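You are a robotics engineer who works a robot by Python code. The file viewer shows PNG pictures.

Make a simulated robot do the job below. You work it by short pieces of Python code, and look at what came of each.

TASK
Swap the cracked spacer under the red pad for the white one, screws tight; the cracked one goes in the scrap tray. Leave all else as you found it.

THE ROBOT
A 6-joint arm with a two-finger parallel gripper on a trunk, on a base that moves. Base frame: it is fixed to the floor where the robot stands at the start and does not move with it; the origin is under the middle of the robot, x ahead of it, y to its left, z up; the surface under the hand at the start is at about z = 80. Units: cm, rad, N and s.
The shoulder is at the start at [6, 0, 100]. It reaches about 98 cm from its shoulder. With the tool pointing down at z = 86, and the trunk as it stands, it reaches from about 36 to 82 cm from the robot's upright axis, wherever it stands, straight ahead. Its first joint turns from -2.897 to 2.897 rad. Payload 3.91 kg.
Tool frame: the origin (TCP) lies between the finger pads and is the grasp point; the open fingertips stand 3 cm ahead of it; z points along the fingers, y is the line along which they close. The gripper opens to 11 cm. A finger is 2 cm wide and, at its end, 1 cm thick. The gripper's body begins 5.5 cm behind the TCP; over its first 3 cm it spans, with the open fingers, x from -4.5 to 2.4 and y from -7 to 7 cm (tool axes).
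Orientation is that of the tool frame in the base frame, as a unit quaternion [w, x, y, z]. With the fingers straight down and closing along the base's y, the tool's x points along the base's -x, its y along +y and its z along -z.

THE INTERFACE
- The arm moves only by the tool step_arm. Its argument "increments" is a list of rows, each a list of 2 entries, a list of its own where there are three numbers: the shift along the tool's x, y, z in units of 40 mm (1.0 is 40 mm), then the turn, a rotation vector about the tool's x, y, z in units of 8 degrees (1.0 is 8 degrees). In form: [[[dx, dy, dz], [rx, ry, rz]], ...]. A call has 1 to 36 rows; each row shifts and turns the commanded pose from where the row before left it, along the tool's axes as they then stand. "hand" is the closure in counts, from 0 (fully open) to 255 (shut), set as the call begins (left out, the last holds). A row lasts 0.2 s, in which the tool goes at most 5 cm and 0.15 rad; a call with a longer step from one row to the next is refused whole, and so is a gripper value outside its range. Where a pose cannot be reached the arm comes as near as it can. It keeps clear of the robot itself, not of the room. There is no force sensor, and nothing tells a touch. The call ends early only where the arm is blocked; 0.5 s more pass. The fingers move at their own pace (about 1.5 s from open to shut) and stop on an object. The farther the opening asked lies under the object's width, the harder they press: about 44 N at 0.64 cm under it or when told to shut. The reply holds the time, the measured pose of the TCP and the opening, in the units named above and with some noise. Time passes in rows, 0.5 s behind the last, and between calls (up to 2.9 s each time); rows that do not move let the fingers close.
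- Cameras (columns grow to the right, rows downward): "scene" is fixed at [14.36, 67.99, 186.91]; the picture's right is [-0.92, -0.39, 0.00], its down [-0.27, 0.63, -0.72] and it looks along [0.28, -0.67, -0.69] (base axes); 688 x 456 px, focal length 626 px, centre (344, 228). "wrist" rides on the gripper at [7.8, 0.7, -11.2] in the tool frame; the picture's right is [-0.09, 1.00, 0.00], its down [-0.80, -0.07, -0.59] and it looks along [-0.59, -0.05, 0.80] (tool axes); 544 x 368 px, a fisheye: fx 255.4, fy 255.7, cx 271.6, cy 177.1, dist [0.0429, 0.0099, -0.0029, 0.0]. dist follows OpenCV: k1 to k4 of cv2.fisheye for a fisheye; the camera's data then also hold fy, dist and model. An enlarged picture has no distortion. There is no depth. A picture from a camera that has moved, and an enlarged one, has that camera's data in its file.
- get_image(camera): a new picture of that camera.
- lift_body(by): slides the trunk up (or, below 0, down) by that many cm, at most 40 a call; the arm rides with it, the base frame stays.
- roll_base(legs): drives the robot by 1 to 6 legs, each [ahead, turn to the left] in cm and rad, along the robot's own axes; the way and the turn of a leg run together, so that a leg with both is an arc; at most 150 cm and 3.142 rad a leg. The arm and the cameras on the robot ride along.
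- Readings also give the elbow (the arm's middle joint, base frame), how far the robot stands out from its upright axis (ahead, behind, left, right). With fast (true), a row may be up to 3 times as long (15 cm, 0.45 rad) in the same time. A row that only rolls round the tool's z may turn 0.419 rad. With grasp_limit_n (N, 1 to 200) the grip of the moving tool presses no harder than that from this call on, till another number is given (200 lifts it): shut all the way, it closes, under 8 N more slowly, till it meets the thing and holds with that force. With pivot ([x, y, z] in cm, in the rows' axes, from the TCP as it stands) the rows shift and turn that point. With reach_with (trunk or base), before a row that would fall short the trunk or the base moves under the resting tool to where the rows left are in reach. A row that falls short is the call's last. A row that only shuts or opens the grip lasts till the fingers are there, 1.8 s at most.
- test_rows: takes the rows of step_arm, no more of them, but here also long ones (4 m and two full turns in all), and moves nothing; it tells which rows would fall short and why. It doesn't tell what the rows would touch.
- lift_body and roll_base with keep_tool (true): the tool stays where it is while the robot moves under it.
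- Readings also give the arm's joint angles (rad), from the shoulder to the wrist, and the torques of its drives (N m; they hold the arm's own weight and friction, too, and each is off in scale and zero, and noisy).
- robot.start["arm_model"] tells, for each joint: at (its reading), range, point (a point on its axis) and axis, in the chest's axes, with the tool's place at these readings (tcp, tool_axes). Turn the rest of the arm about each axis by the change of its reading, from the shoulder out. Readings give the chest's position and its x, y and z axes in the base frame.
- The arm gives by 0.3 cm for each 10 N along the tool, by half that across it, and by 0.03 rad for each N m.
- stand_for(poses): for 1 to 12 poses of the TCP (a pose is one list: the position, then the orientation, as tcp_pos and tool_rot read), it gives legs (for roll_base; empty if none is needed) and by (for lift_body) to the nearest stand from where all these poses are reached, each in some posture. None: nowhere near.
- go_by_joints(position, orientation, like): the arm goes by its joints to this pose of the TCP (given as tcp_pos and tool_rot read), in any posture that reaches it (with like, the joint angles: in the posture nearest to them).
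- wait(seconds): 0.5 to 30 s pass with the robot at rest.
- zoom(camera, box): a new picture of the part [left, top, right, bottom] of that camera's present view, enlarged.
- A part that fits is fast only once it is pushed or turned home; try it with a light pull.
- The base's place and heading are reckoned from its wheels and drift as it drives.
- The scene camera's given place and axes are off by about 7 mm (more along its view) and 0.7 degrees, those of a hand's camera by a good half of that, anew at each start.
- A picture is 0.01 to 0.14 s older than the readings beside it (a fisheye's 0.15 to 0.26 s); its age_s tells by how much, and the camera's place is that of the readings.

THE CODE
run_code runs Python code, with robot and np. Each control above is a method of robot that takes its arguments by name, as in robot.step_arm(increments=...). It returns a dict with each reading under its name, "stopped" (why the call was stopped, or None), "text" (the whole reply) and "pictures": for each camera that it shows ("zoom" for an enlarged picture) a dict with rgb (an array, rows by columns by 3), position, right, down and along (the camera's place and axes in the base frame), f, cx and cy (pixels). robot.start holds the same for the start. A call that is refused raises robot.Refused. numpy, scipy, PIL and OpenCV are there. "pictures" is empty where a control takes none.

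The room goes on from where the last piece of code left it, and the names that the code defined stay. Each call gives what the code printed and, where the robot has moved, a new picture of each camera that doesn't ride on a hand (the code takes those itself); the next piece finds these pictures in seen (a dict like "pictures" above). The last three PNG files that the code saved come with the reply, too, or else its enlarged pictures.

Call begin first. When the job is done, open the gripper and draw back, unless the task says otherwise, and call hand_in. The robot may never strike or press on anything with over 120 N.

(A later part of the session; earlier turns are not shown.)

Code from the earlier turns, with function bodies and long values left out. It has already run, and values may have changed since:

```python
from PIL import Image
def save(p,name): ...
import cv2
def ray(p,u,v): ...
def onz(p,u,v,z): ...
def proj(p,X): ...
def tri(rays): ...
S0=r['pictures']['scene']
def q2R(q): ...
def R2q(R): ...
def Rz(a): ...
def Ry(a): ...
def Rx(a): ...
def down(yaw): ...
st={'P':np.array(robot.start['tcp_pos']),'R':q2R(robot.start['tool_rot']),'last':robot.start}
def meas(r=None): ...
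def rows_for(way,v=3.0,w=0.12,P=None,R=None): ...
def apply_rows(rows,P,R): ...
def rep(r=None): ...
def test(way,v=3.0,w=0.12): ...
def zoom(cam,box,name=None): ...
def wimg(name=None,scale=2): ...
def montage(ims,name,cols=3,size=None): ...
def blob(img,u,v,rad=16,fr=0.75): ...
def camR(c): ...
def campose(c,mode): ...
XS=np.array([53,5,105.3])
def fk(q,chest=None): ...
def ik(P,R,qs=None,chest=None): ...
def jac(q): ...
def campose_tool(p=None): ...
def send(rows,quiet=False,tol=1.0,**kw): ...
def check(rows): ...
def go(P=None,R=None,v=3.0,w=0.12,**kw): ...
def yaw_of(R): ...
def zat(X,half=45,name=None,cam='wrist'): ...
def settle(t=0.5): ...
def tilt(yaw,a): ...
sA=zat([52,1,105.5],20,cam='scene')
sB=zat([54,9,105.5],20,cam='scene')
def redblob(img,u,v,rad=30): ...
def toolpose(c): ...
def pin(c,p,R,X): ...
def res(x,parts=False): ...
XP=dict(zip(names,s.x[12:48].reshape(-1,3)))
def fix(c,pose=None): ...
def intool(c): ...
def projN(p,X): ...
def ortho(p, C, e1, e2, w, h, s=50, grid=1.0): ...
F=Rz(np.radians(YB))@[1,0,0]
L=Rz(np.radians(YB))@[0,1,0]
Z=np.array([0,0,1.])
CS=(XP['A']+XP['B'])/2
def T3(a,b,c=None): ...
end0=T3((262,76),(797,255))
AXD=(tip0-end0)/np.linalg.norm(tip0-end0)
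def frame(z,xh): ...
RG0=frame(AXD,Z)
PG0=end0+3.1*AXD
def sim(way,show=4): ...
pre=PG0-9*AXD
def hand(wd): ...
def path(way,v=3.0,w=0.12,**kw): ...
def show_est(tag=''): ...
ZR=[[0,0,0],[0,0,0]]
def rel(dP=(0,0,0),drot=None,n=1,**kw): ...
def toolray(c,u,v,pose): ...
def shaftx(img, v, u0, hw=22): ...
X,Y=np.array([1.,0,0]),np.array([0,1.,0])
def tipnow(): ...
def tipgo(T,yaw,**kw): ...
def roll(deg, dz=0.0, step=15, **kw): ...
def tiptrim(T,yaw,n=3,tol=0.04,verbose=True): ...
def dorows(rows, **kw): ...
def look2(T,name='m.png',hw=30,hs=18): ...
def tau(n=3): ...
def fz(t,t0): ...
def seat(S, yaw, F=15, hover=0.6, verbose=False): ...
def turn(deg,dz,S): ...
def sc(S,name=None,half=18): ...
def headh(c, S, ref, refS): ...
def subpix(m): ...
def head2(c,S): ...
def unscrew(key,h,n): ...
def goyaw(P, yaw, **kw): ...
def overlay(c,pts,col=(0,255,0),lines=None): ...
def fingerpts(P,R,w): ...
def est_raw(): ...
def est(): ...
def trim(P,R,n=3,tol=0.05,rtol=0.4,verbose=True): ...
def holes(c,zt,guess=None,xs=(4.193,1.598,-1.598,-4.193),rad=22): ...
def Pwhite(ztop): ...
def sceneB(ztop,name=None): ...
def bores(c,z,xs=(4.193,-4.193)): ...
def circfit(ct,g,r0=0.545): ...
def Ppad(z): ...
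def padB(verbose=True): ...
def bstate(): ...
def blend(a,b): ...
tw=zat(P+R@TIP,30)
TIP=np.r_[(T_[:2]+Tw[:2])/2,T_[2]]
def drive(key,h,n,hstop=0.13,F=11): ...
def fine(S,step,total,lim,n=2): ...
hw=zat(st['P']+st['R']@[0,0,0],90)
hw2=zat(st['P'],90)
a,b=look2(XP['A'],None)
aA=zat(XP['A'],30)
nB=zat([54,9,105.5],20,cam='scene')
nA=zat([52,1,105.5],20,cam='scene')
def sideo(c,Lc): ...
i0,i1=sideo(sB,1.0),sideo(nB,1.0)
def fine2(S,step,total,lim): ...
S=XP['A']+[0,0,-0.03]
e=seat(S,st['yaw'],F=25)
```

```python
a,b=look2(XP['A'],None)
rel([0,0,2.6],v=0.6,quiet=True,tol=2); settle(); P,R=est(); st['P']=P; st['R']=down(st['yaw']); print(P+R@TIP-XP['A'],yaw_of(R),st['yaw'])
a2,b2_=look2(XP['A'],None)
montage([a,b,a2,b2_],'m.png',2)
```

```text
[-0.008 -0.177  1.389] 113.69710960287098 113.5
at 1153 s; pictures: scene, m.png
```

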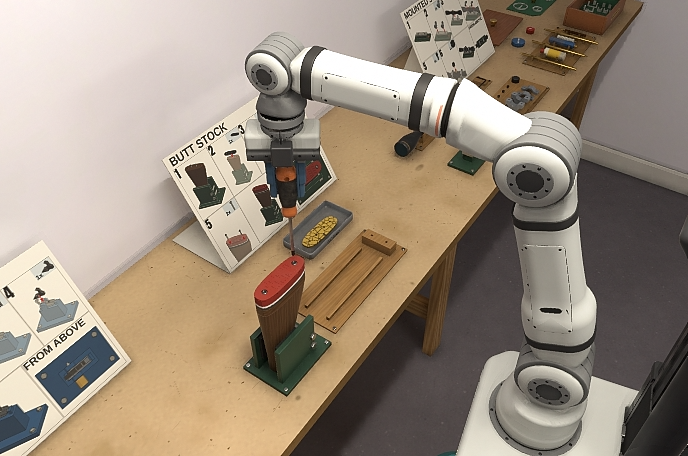

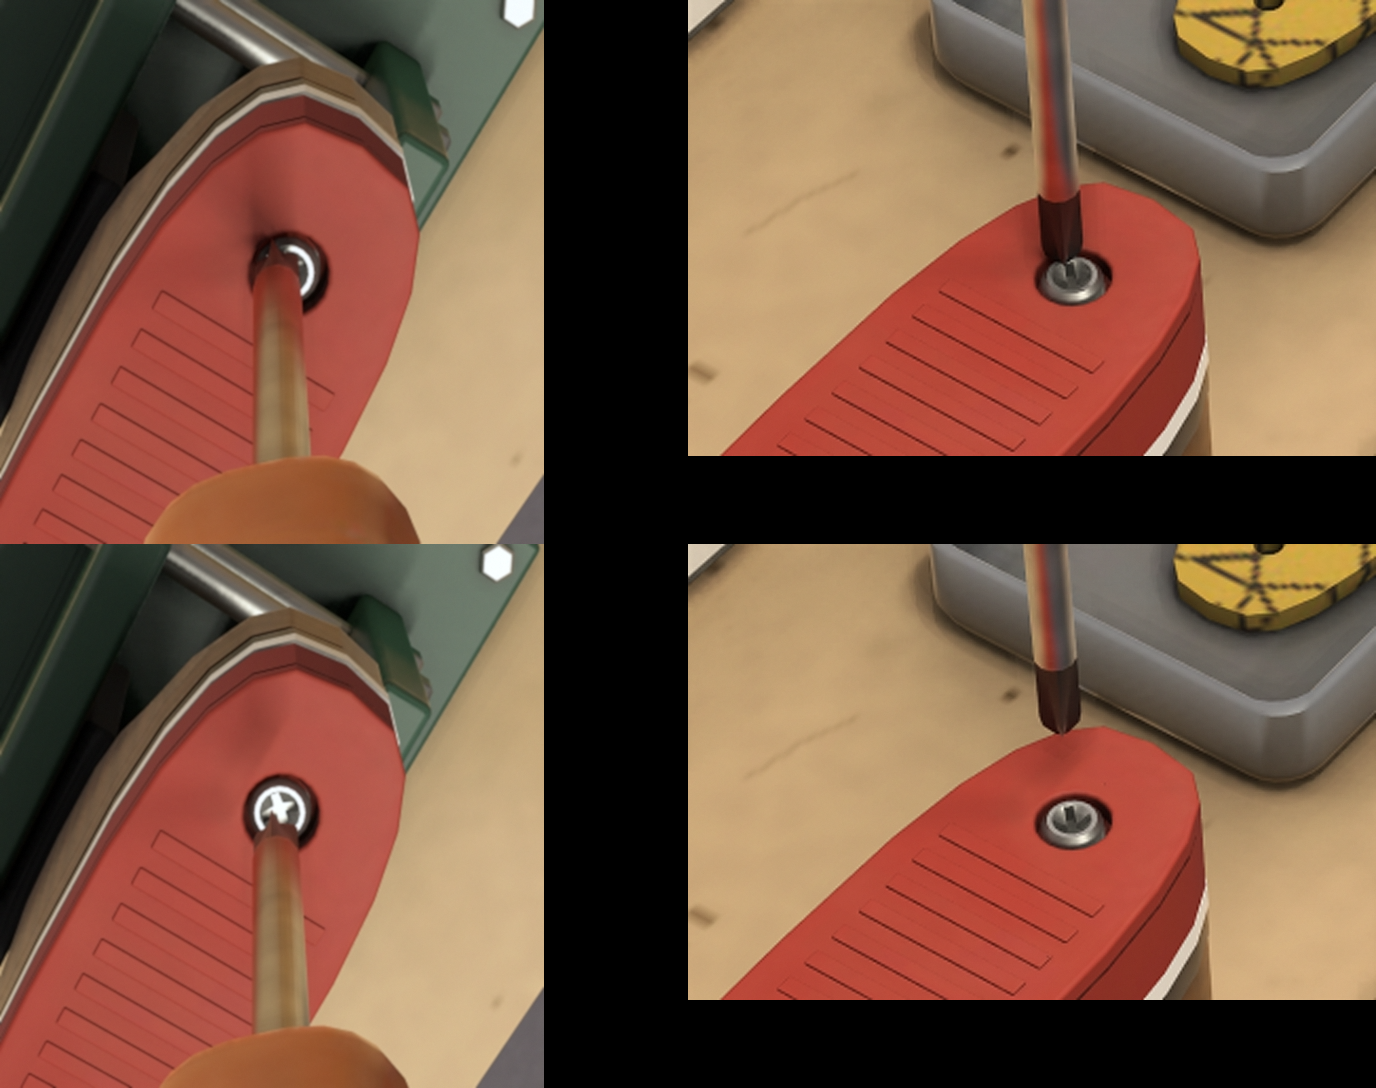

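```python
P,R=est(); tw2=zat(P+R@TIP,30)
def shaftline(c):
    ct=intool(c); im=ortho(ct,[TIP[0],TIP[1],TIP[2]-2],[0,1,0],[0,0,1],2,6,100,0); return im
montage([shaftline(tw),shaftline(tw2),tw2['rgb'],tw['rgb']],'m.png',4,size=None)
ow,dw=ray(intool(a2),277,272); print(ow+dw*(TIP[2]-ow[2])/dw[2])
rs=[toolray(b2_,1062-688,734-544,(P,R)),(ow,dw)]; print(tri(rs))
Image.fromarray(np.hstack([shaftline(tw),shaftline(tw2),cv2.resize(tw2['rgb'],(600,600))])).save('m.png')
```

```text
[ 0.048  0.062 17.628]
(array([ 0.069, -0.006, 17.527]), [np.float64(0.06981226344640147), np.float64(0.06981226344640087)])
at 1153 s; pictures: m.png
```

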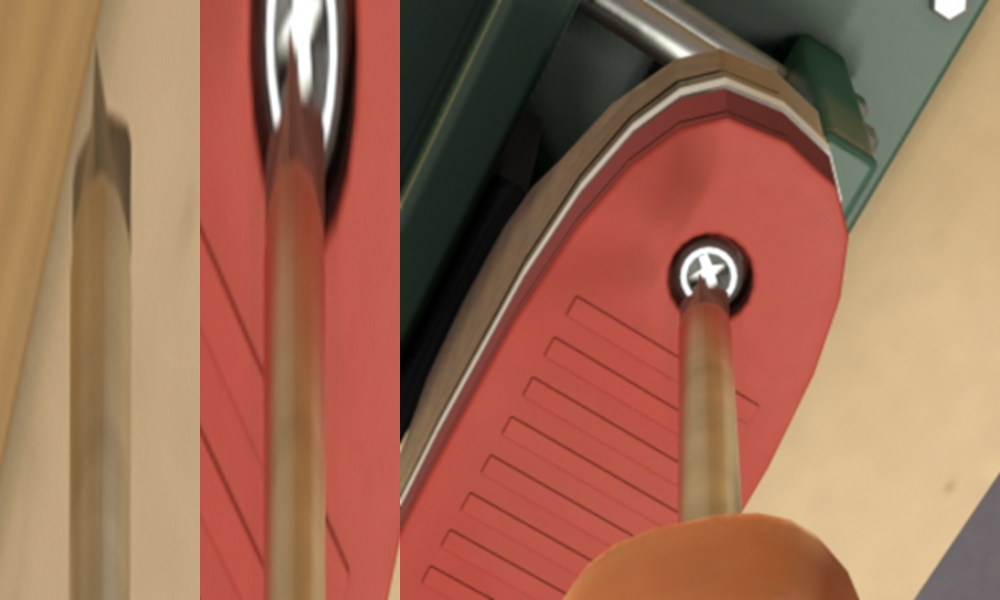

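```python
TIP=np.array([0.01,0.02,17.6])
def seat2(S,yaw,F=22):
    dy=yaw-st['yaw']
    if abs(dy)>1e-6: dorows(roll(dy,step=22),quiet=True)
    st['yaw']=yaw
    for k in range(4):
        tipgo(S+[0,0,0.4],yaw,v=1,quiet=True); settle()
        tiptrim(S+[0,0,0.4],yaw,n=4,tol=0.05,verbose=False)
        st['t0']=tau(2)
        rel([0,0,-0.85],v=0.3,quiet=True); t=tau(1); T,R=tipnow(); print(' try',T-S,fz(t,st['t0']).round(1))
        if T[2]-S[2]<-0.22: break
        rel([0,0,1.0],v=0.5,quiet=True)
    else: raise RuntimeError('no seat')
    f=fz(t,st['t0']); rel([0,0,-max(0,F-f)*0.031],v=0.3,quiet=True,tol=1.5); t=tau(1); T,R=tipnow(); print(' seated',T-S,fz(t,st['t0']).round(1))
    return T-S
def fine2(S,step,total,lim):
    done=0
    while done<total-1e-6 and st['yaw']-step>=-160:
        r=dorows(roll(-step,dz=-0.08*step/360),quiet=True,tol=1.5); st['yaw']-=step; done+=step
        ti=r['joint torques'][6]; t=tau(1); T,R=tipnow(); ye=(yaw_of(R)-st['yaw']+180)%360-180
        print(f"[{st['yaw']:.0f} tq {ti:.2f}/{t[6]:.2f} F {fz(t,st['t0']):.0f} z {T[2]-S[2]:.2f} ye {ye:.1f} w {st['last']['width']}]")
        if max(ti,t[6])>lim or T[2]-S[2]>-0.15: print('STOP'); return True
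    return False
seat2(S,st['yaw'],F=24)
hit=fine2(S,8,96,0.4)
a,b=look2(XP['A'],None); montage([a,b],'m.png',2)
```

```text
try [-0.063 -0.023 -0.273] 5.5
 seated [ 0.037 -0.058 -0.322] 17.6
[106 tq 0.27/0.15 F 18 z -0.33 ye 0.6 w 3.22]
[98 tq 0.25/0.17 F 18 z -0.35 ye 0.8 w 3.22]
[90 tq 0.26/0.25 F 18 z -0.33 ye 0.8 w 3.22]
[82 tq 0.17/0.19 F 18 z -0.28 ye 0.6 w 3.22]
[74 tq 0.28/0.11 F 16 z -0.31 ye 0.4 w 3.22]
[66 tq 0.33/0.11 F 16 z -0.27 ye 0.5 w 3.22]
[58 tq 0.30/0.25 F 18 z -0.29 ye 0.7 w 3.22]
[50 tq 0.26/0.30 F 18 z -0.32 ye 0.8 w 3.22]
[42 tq 0.37/0.19 F 18 z -0.32 ye 0.6 w 3.22]
[34 tq 1.11/1.09 F 18 z -0.31 ye 2.1 w 3.27]
STOP
at 1169 s; pictures: scene, m.png
```

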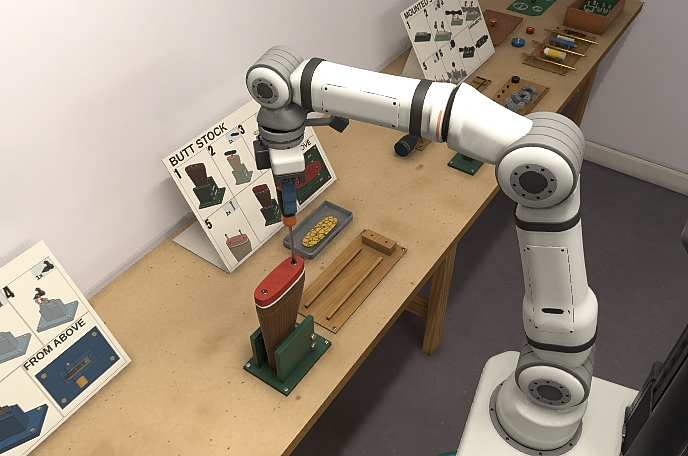

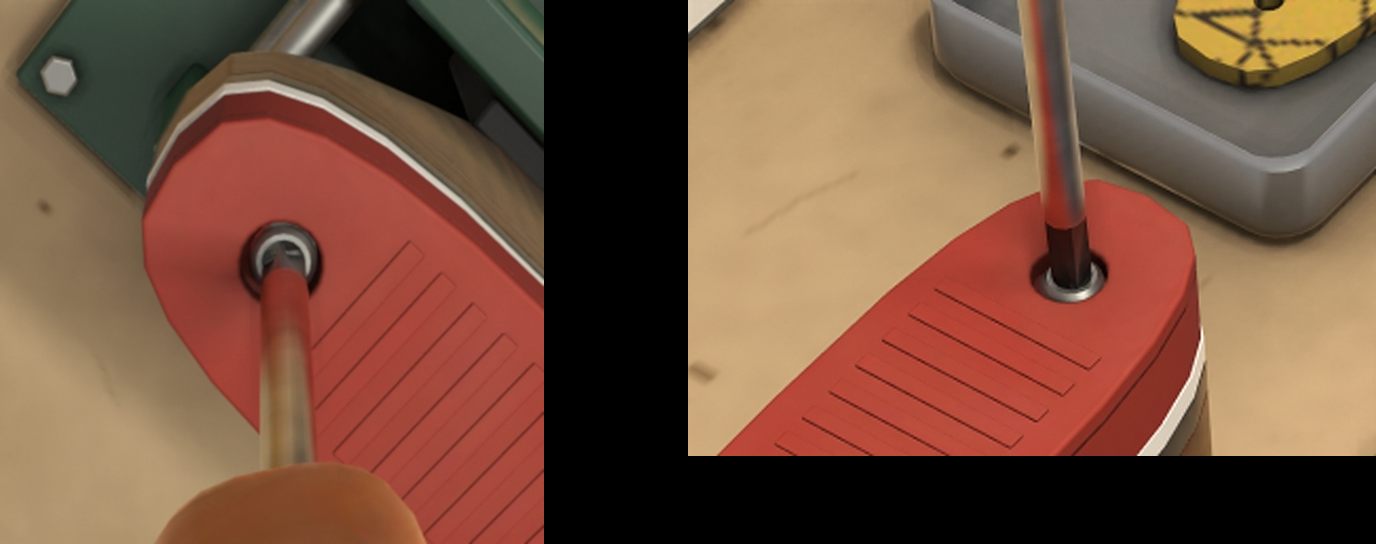

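```python
dorows(roll(2.0),quiet=True,tol=1.5); st['yaw']+=2; print(tau(1)[6])
rel([0,0,2.4],v=0.5,quiet=True,tol=1.5); settle(); P,R=est(); print(P+R@TIP-XP['A'])
hw3=zat(st['P'],90); tw3=zat(P+R@TIP,30); cs=sc(XP['A'])
rel([0,0,1.0],quiet=True)
dorows(roll(114.5-st['yaw'],step=22),quiet=True); st['yaw']=114.5
tipgo(XP['B']+[0,0,1.5],114.5,v=2,quiet=True); settle(); tiptrim(XP['B']+[0,0,1.5],114.5,verbose=False)
P,R=est(); a,b=look2(XP['B'],None); tw4=zat(P+R@TIP,30)
Image.fromarray(np.hstack([shaftline(tw2),shaftline(tw3),cv2.resize(hw3['rgb'],(600,600))])).save('h.png')
montage([a,b],'m.png',2)
```

```text
0.26
[0.123 0.117 1.466]
at 1179 s; pictures: scene, h.png, m.png
```

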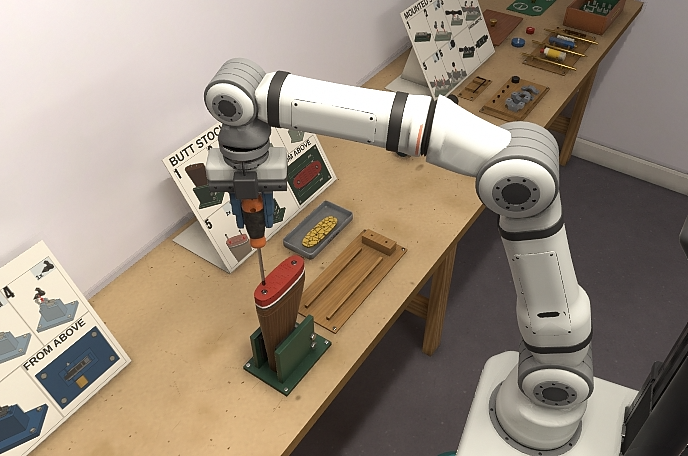

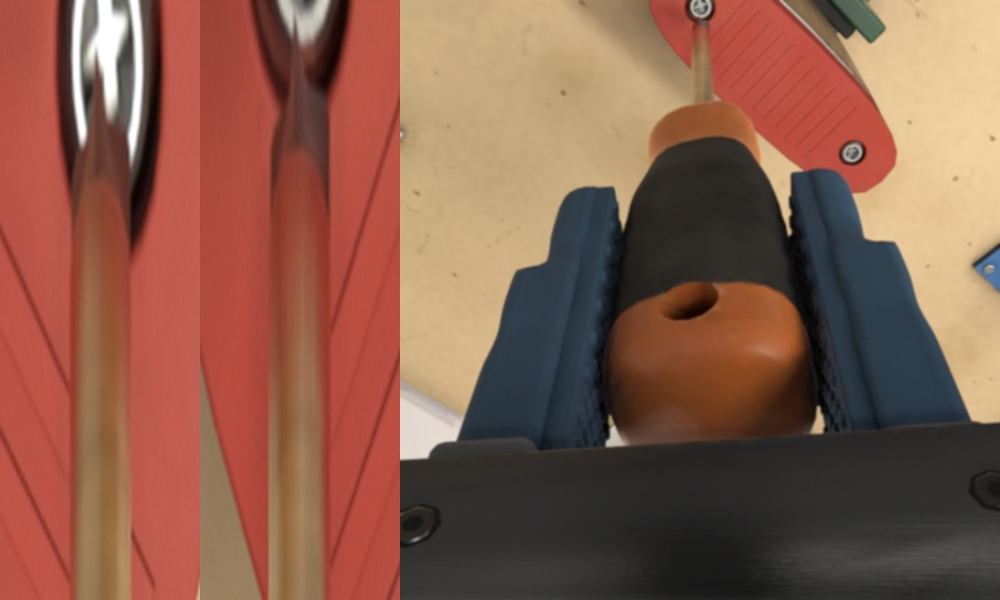

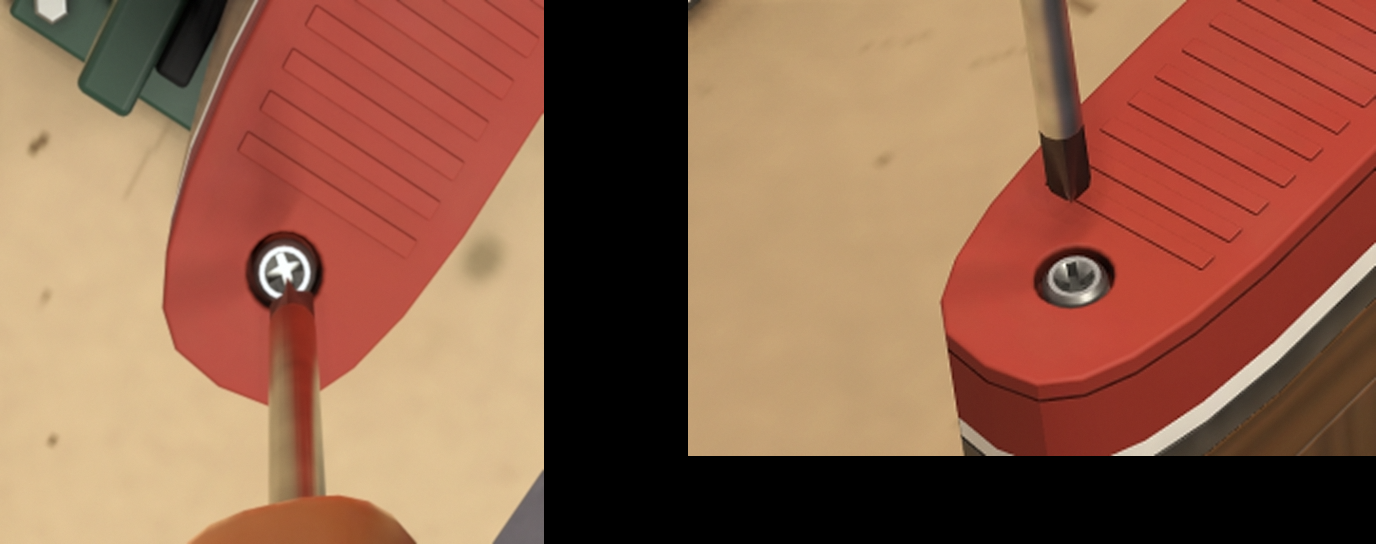

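```python
TIP=np.array([0.06,0.02,17.6])
S=XP['B']+[0,0,-0.03]
seat2(S,114.5,F=25)
hit=fine2(S,8,48,0.5)
if not hit: hit=fine2(S,4,140,0.6)
a,b=look2(XP['B'],None); montage([a,b],'m.png',2)
```

```text
try [-0.038  0.098 -0.287] 5.1
 seated [-0.087  0.06  -0.497] 19.3
[106 tq 0.25/0.16 F 20 z -0.51 ye 0.4 w 3.27]
[98 tq 0.25/0.15 F 18 z -0.43 ye 0.4 w 3.27]
[90 tq 0.19/0.16 F 19 z -0.50 ye 0.4 w 3.27]
[82 tq 0.24/0.22 F 19 z -0.42 ye 0.5 w 3.27]
[74 tq 0.30/0.21 F 19 z -0.40 ye 0.3 w 3.27]
[66 tq 0.32/0.11 F 19 z -0.40 ye 0.5 w 3.27]
[62 tq 0.28/0.19 F 19 z -0.37 ye 0.7 w 3.27]
[58 tq 1.39/1.31 F 16 z -0.41 ye 2.5 w 3.26]
STOP
at 1196 s; pictures: scene, m.png
```

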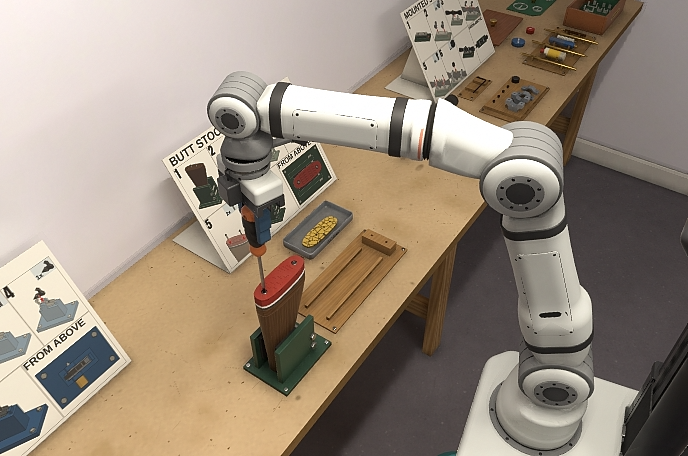

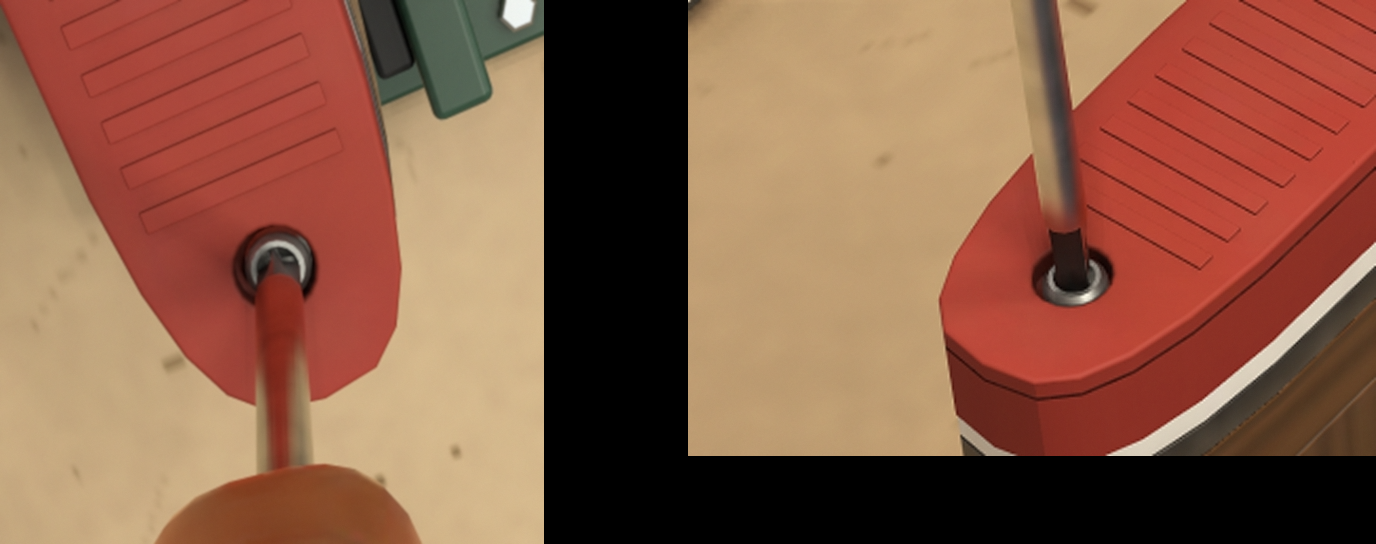

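```python
dorows(roll(2.2),quiet=True,tol=1.5); st['yaw']+=2.2; print(tau(1)[6])
rel([0,0,2.4],v=0.5,quiet=True,tol=1.5); rel([0,0,3.0],quiet=True)
dorows(roll(-11.5-st['yaw'],step=22),quiet=True); st['yaw']=-11.5
tipgo(CS+3*F+[0,0,5],-11.5,quiet=True); settle()
def crosses():
    return [ortho(fix(zat(XP[k],30)),XP[k]-[0,0,0.04],X,Y,1.6,1.6,250,0.8) for k in 'AB']
k1=crosses(); s1=[sc(XP[k]) for k in 'AB']; settle(30); k2=crosses(); s2=[sc(XP[k]) for k in 'AB']
montage(k1+k2,'m.png',4); montage([blend(s1[0],s2[0]),blend(s1[1],s2[1])],'m2.png')
```

```text
0.38
at 1233 s; pictures: scene, m.png, m2.png
```

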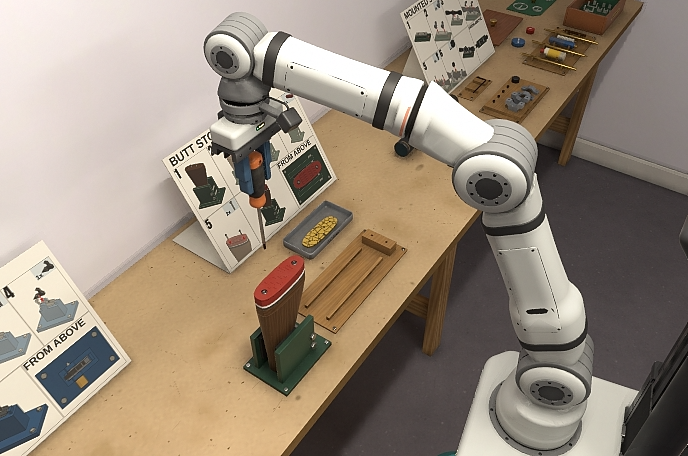

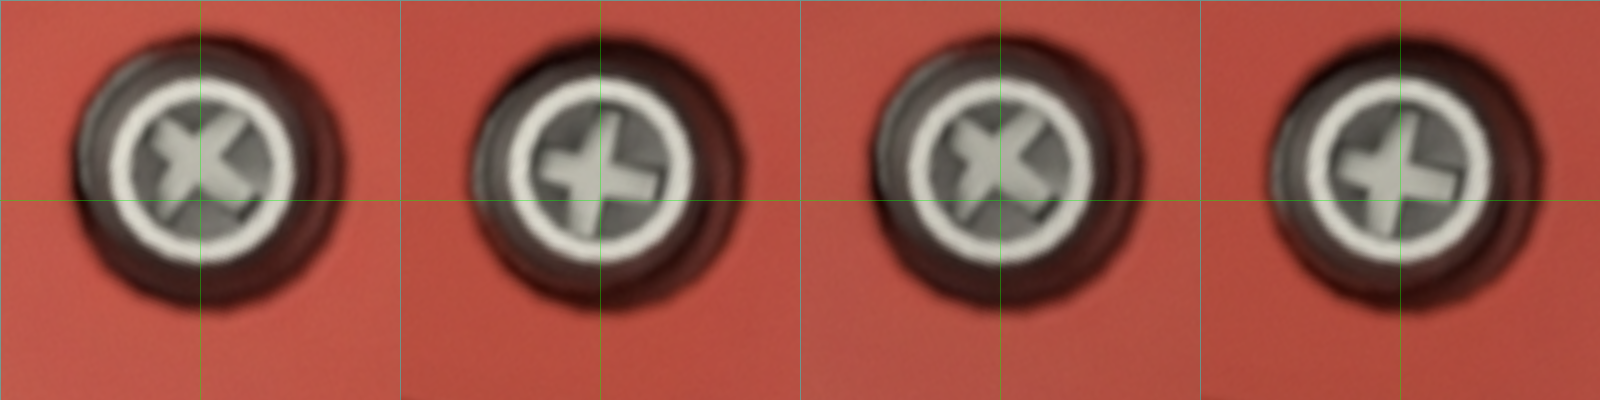

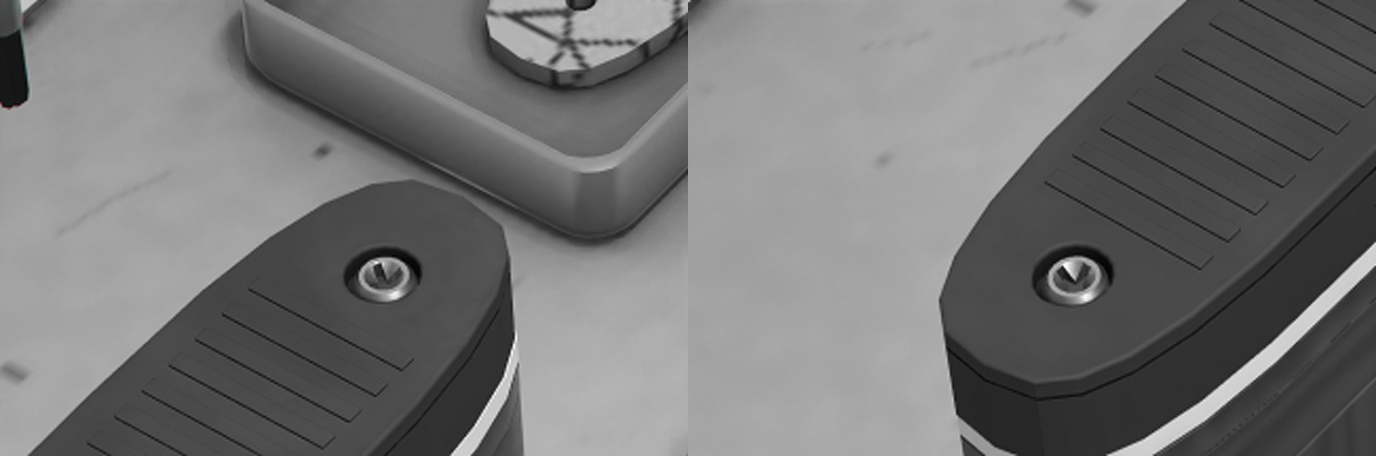

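```python
S=XP['A']+[0,0,-0.04]
dorows(roll(44-st['yaw'],step=22),quiet=True); st['yaw']=44
tipgo(S+[0,0,1.5],44,v=1.5,quiet=True); settle(); tiptrim(S+[0,0,1.5],44,verbose=False)
P,R=est(); tw5=zat(P+R@TIP,30)
seat2(S,44,F=25)
hit=fine2(S,2,40,0.6)
dorows(roll(1.6),quiet=True,tol=1.5); st['yaw']+=1.6; print(tau(1)[6])
rel([0,0,2.4],v=0.5,quiet=True,tol=1.5); rel([0,0,3.0],quiet=True); settle()
montage([sc(XP['A']),sc(XP['B'])],'m.png')
```

```text
try [-0.042  0.05  -0.37 ] 4.3
 seated [-0.105  0.01  -0.407] 19.0
[42 tq 0.01/0.11 F 21 z -0.42 ye 0.6 w 3.26]
[40 tq 0.10/0.08 F 20 z -0.42 ye 0.2 w 3.26]
[38 tq 0.10/0.06 F 20 z -0.46 ye 0.4 w 3.26]
[36 tq 0.32/0.30 F 20 z -0.40 ye 0.9 w 3.26]
[34 tq 0.29/0.28 F 21 z -0.39 ye 0.7 w 3.26]
[32 tq 1.08/1.10 F 21 z -0.43 ye 2.2 w 3.26]
STOP
0.46
at 1256 s; pictures: scene, m.png
```

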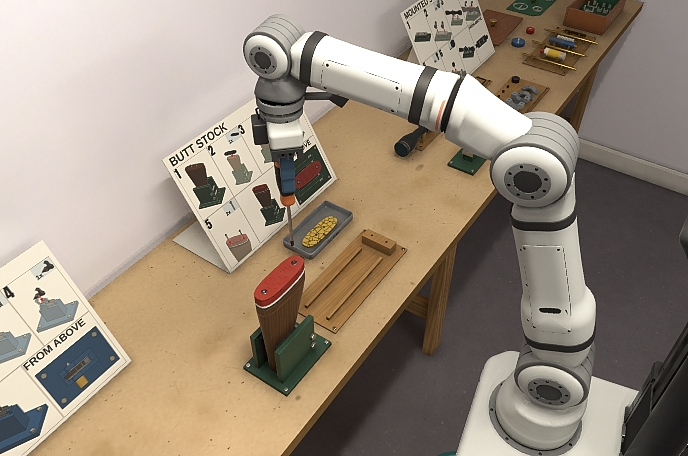

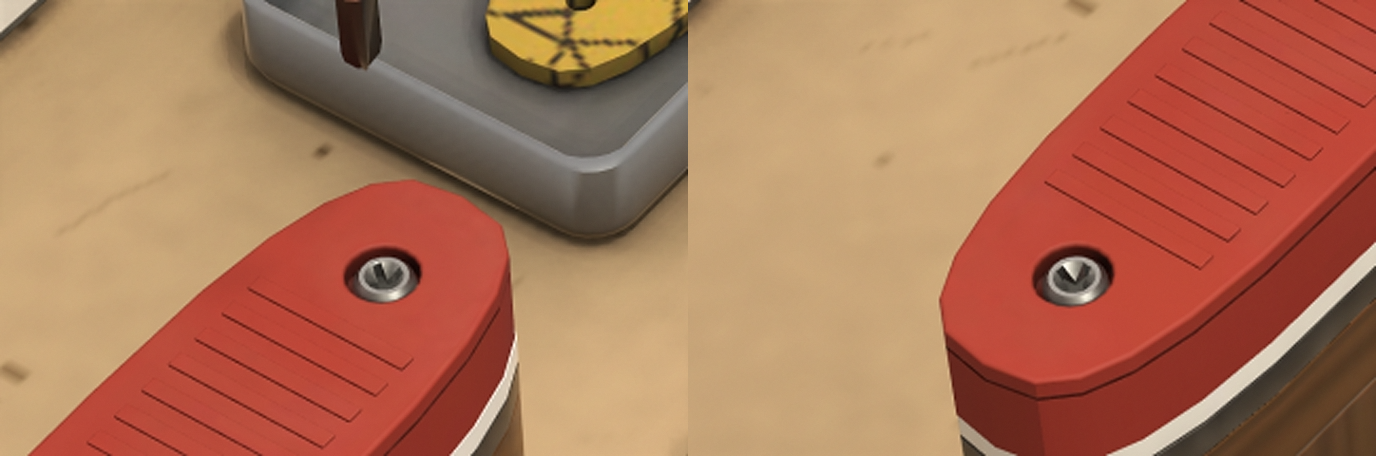

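```python
dorows(roll(-150-st['yaw'],step=22),quiet=True); st['yaw']=-150
go([50,-15,128],st['R'],quiet=True)
PF=PG0-0.14*AXD
path([([44,-33,116],down(-190.5)),(pre+[4,0,20],RG0),(PF+[0,0,6],RG0)],quiet=True)
go(PF+[0,0,1.5],RG0,v=1.2,quiet=True); settle(); trim(PF+[0,0,1.5],RG0,2,tol=0.1,rtol=0.4)
t0=tau(2)
for dz in [0.8,0.35,0.15,0.1,0.1,0.1,0.1]:
    rel([0,0,-dz],v=0.4,quiet=True); t=tau(1); P,R=est(); print(P-PF,(P+R@TIP),t-t0)
    if (t-t0)[5]<-0.3 or (t-t0)[3]>1.5: break
g1=zat(end0+6*AXD,90); g2=zat(end0+8*AXD,36,cam='scene'); montage([g1,g2],'m.png')
```

```text
trim 0 [-0.218  0.244 -0.123] [-0.017 -0.091 -0.121]
 trim 1 [-0.103 -0.036  0.041] [-0.028 -0.07  -0.081]
 trim 2 [-0.034  0.038  0.014] [-0.048 -0.106 -0.193]
[0.055 0.089 0.667] [ 55.702 -41.633  81.173] [-0.04  0.44  0.19  0.27  0.07  0.09  0.  ]
[0.039 0.138 0.279] [ 55.689 -41.576  80.791] [ 0.02 -0.54  0.24  0.27 -0.01 -0.02  0.01]
[0.046 0.    0.156] [ 55.7   -41.694  80.687] [ 0.19  0.48  0.22 -0.08 -0.05 -0.08 -0.04]
[0.049 0.026 0.051] [ 55.703 -41.681  80.608] [ 0.15  1.78  0.13  0.95  0.14 -0.85  0.04]
at 1275 s; pictures: scene, m.png
```

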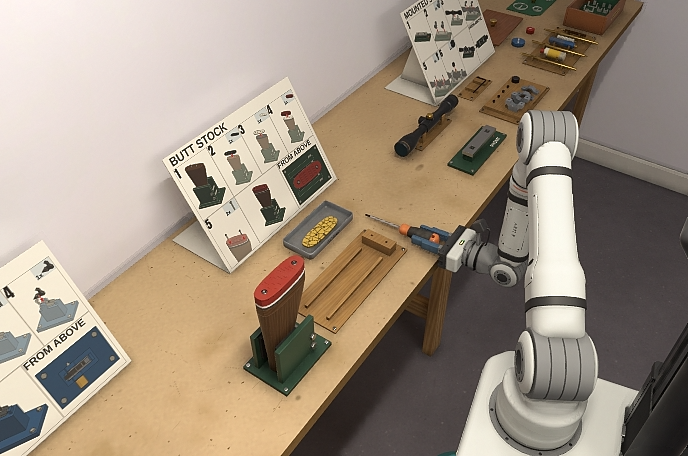

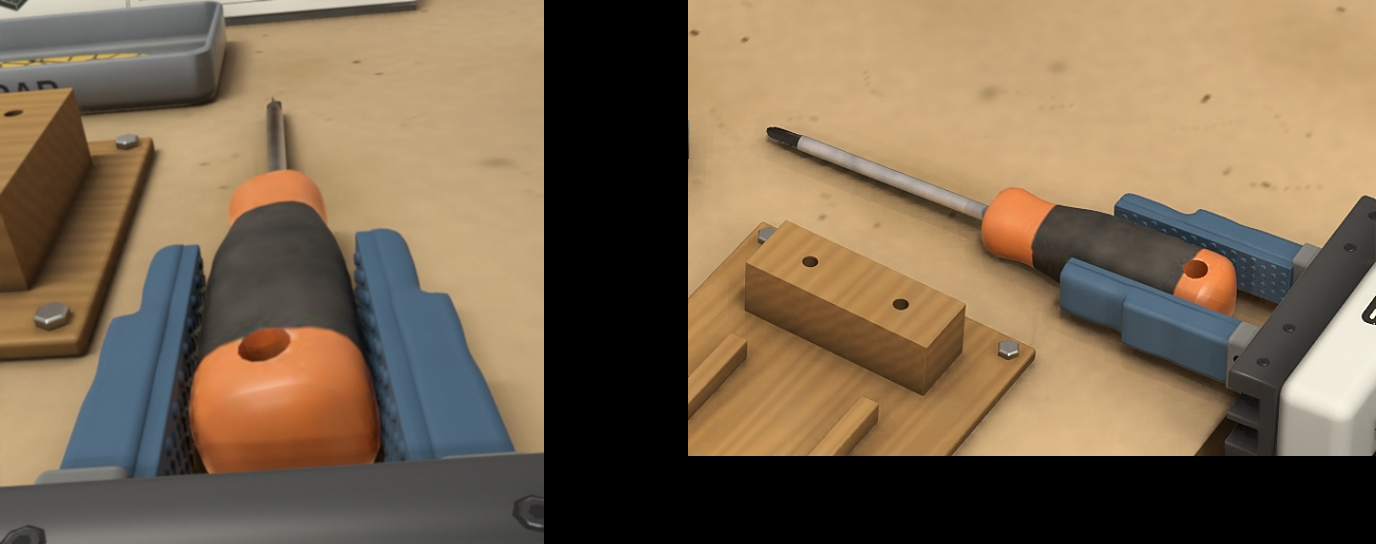

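```python
send([ZR,ZR,ZR],hand=hand(5.3),quiet=True); settle(1)
go(PG0-9*AXD+[0,0,0.2],RG0,v=1.2,quiet=True)
path([(pre+[3,0,18],RG0),([40,-39,105],down(-190.5)),([45,-25,114],down(-100))],quiet=True)
goyaw([46,-5,118],-14,hand=0,quiet=True)
go([45,6.5,116],tilt(-14,-35),quiet=True); go([46,6.5,111],tilt(-14,-35),v=1.5,quiet=True); settle()
fin=zat(XS,85)
go([45,5,117],tilt(-14,-35),quiet=True); go([33,-27.5,117.6],down(0),quiet=True); settle(2); rep()
S1=robot.get_image(camera='scene')['pictures']['scene']
f2_=zoom('scene',[235,185,450,330])
montage([fin,f2_],'m.png'); save({'rgb':cv2.resize(blend(S0,S1),None,fx=1.8,fy=1.8)},'d.png')
```

```text
t 1298.4 P [ 32.76 -27.23 117.57] err [-0.24  0.27 -0.03] rerr [-0.115 -0.     0.115] w 11.02 
   q [0.792, -0.07, 0.0, 1.798, -0.002, 1.41, -0.794] tau [0.02, -10.82, 0.06, -12.06, 0.07, 0.1, 0.02]
at 1298 s; pictures: scene, m.png, d.png
```

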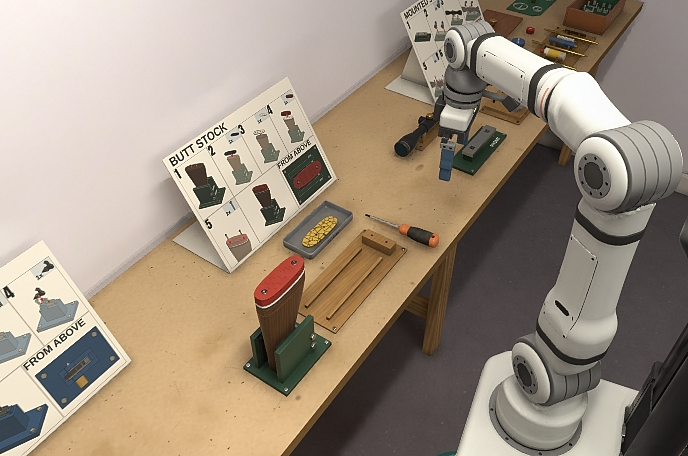

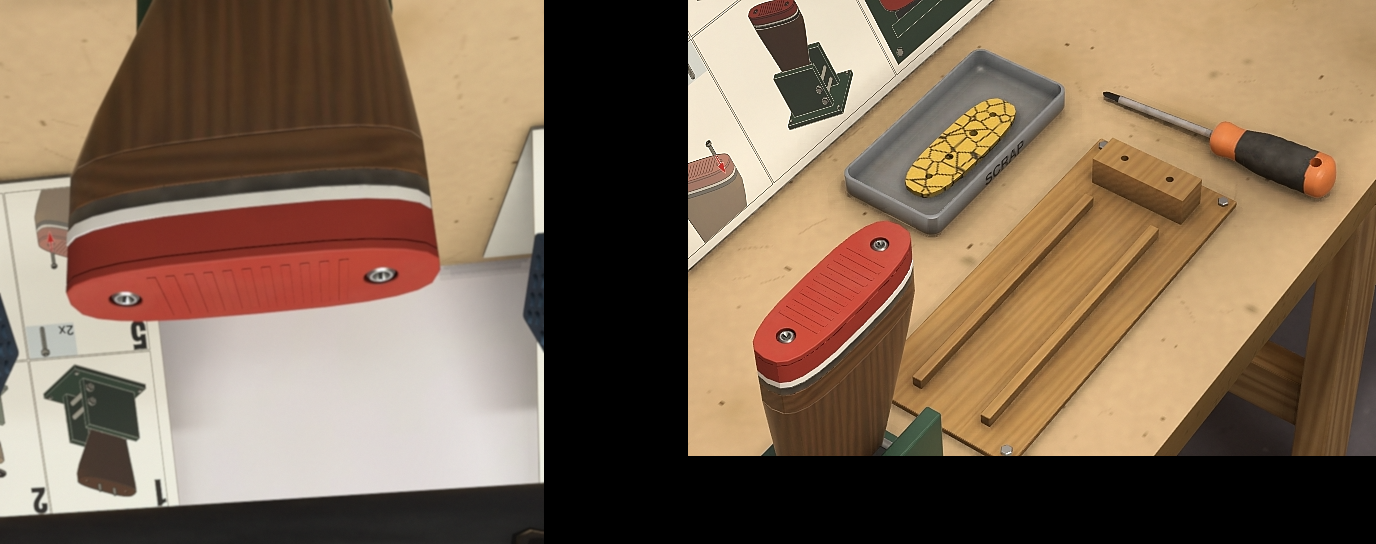

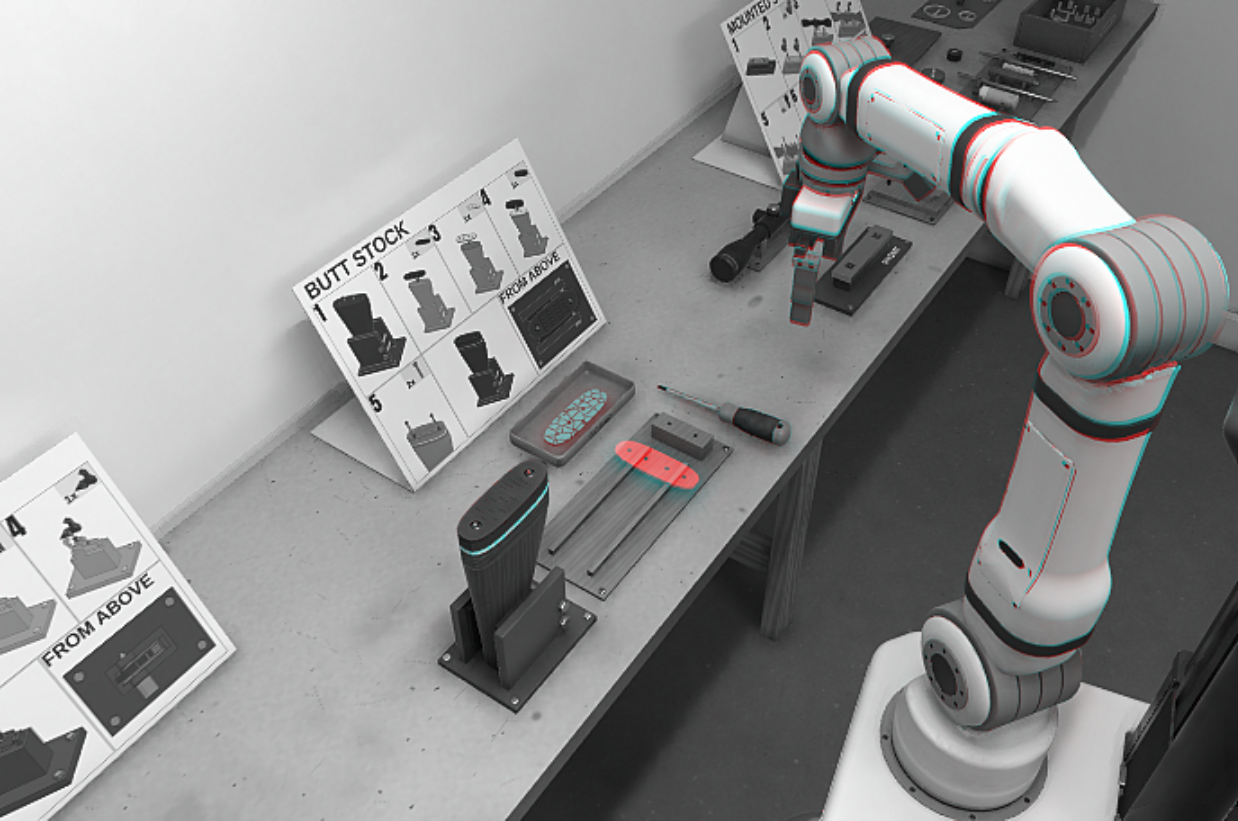

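Request:
hand_in()

```text
Handed in.
```

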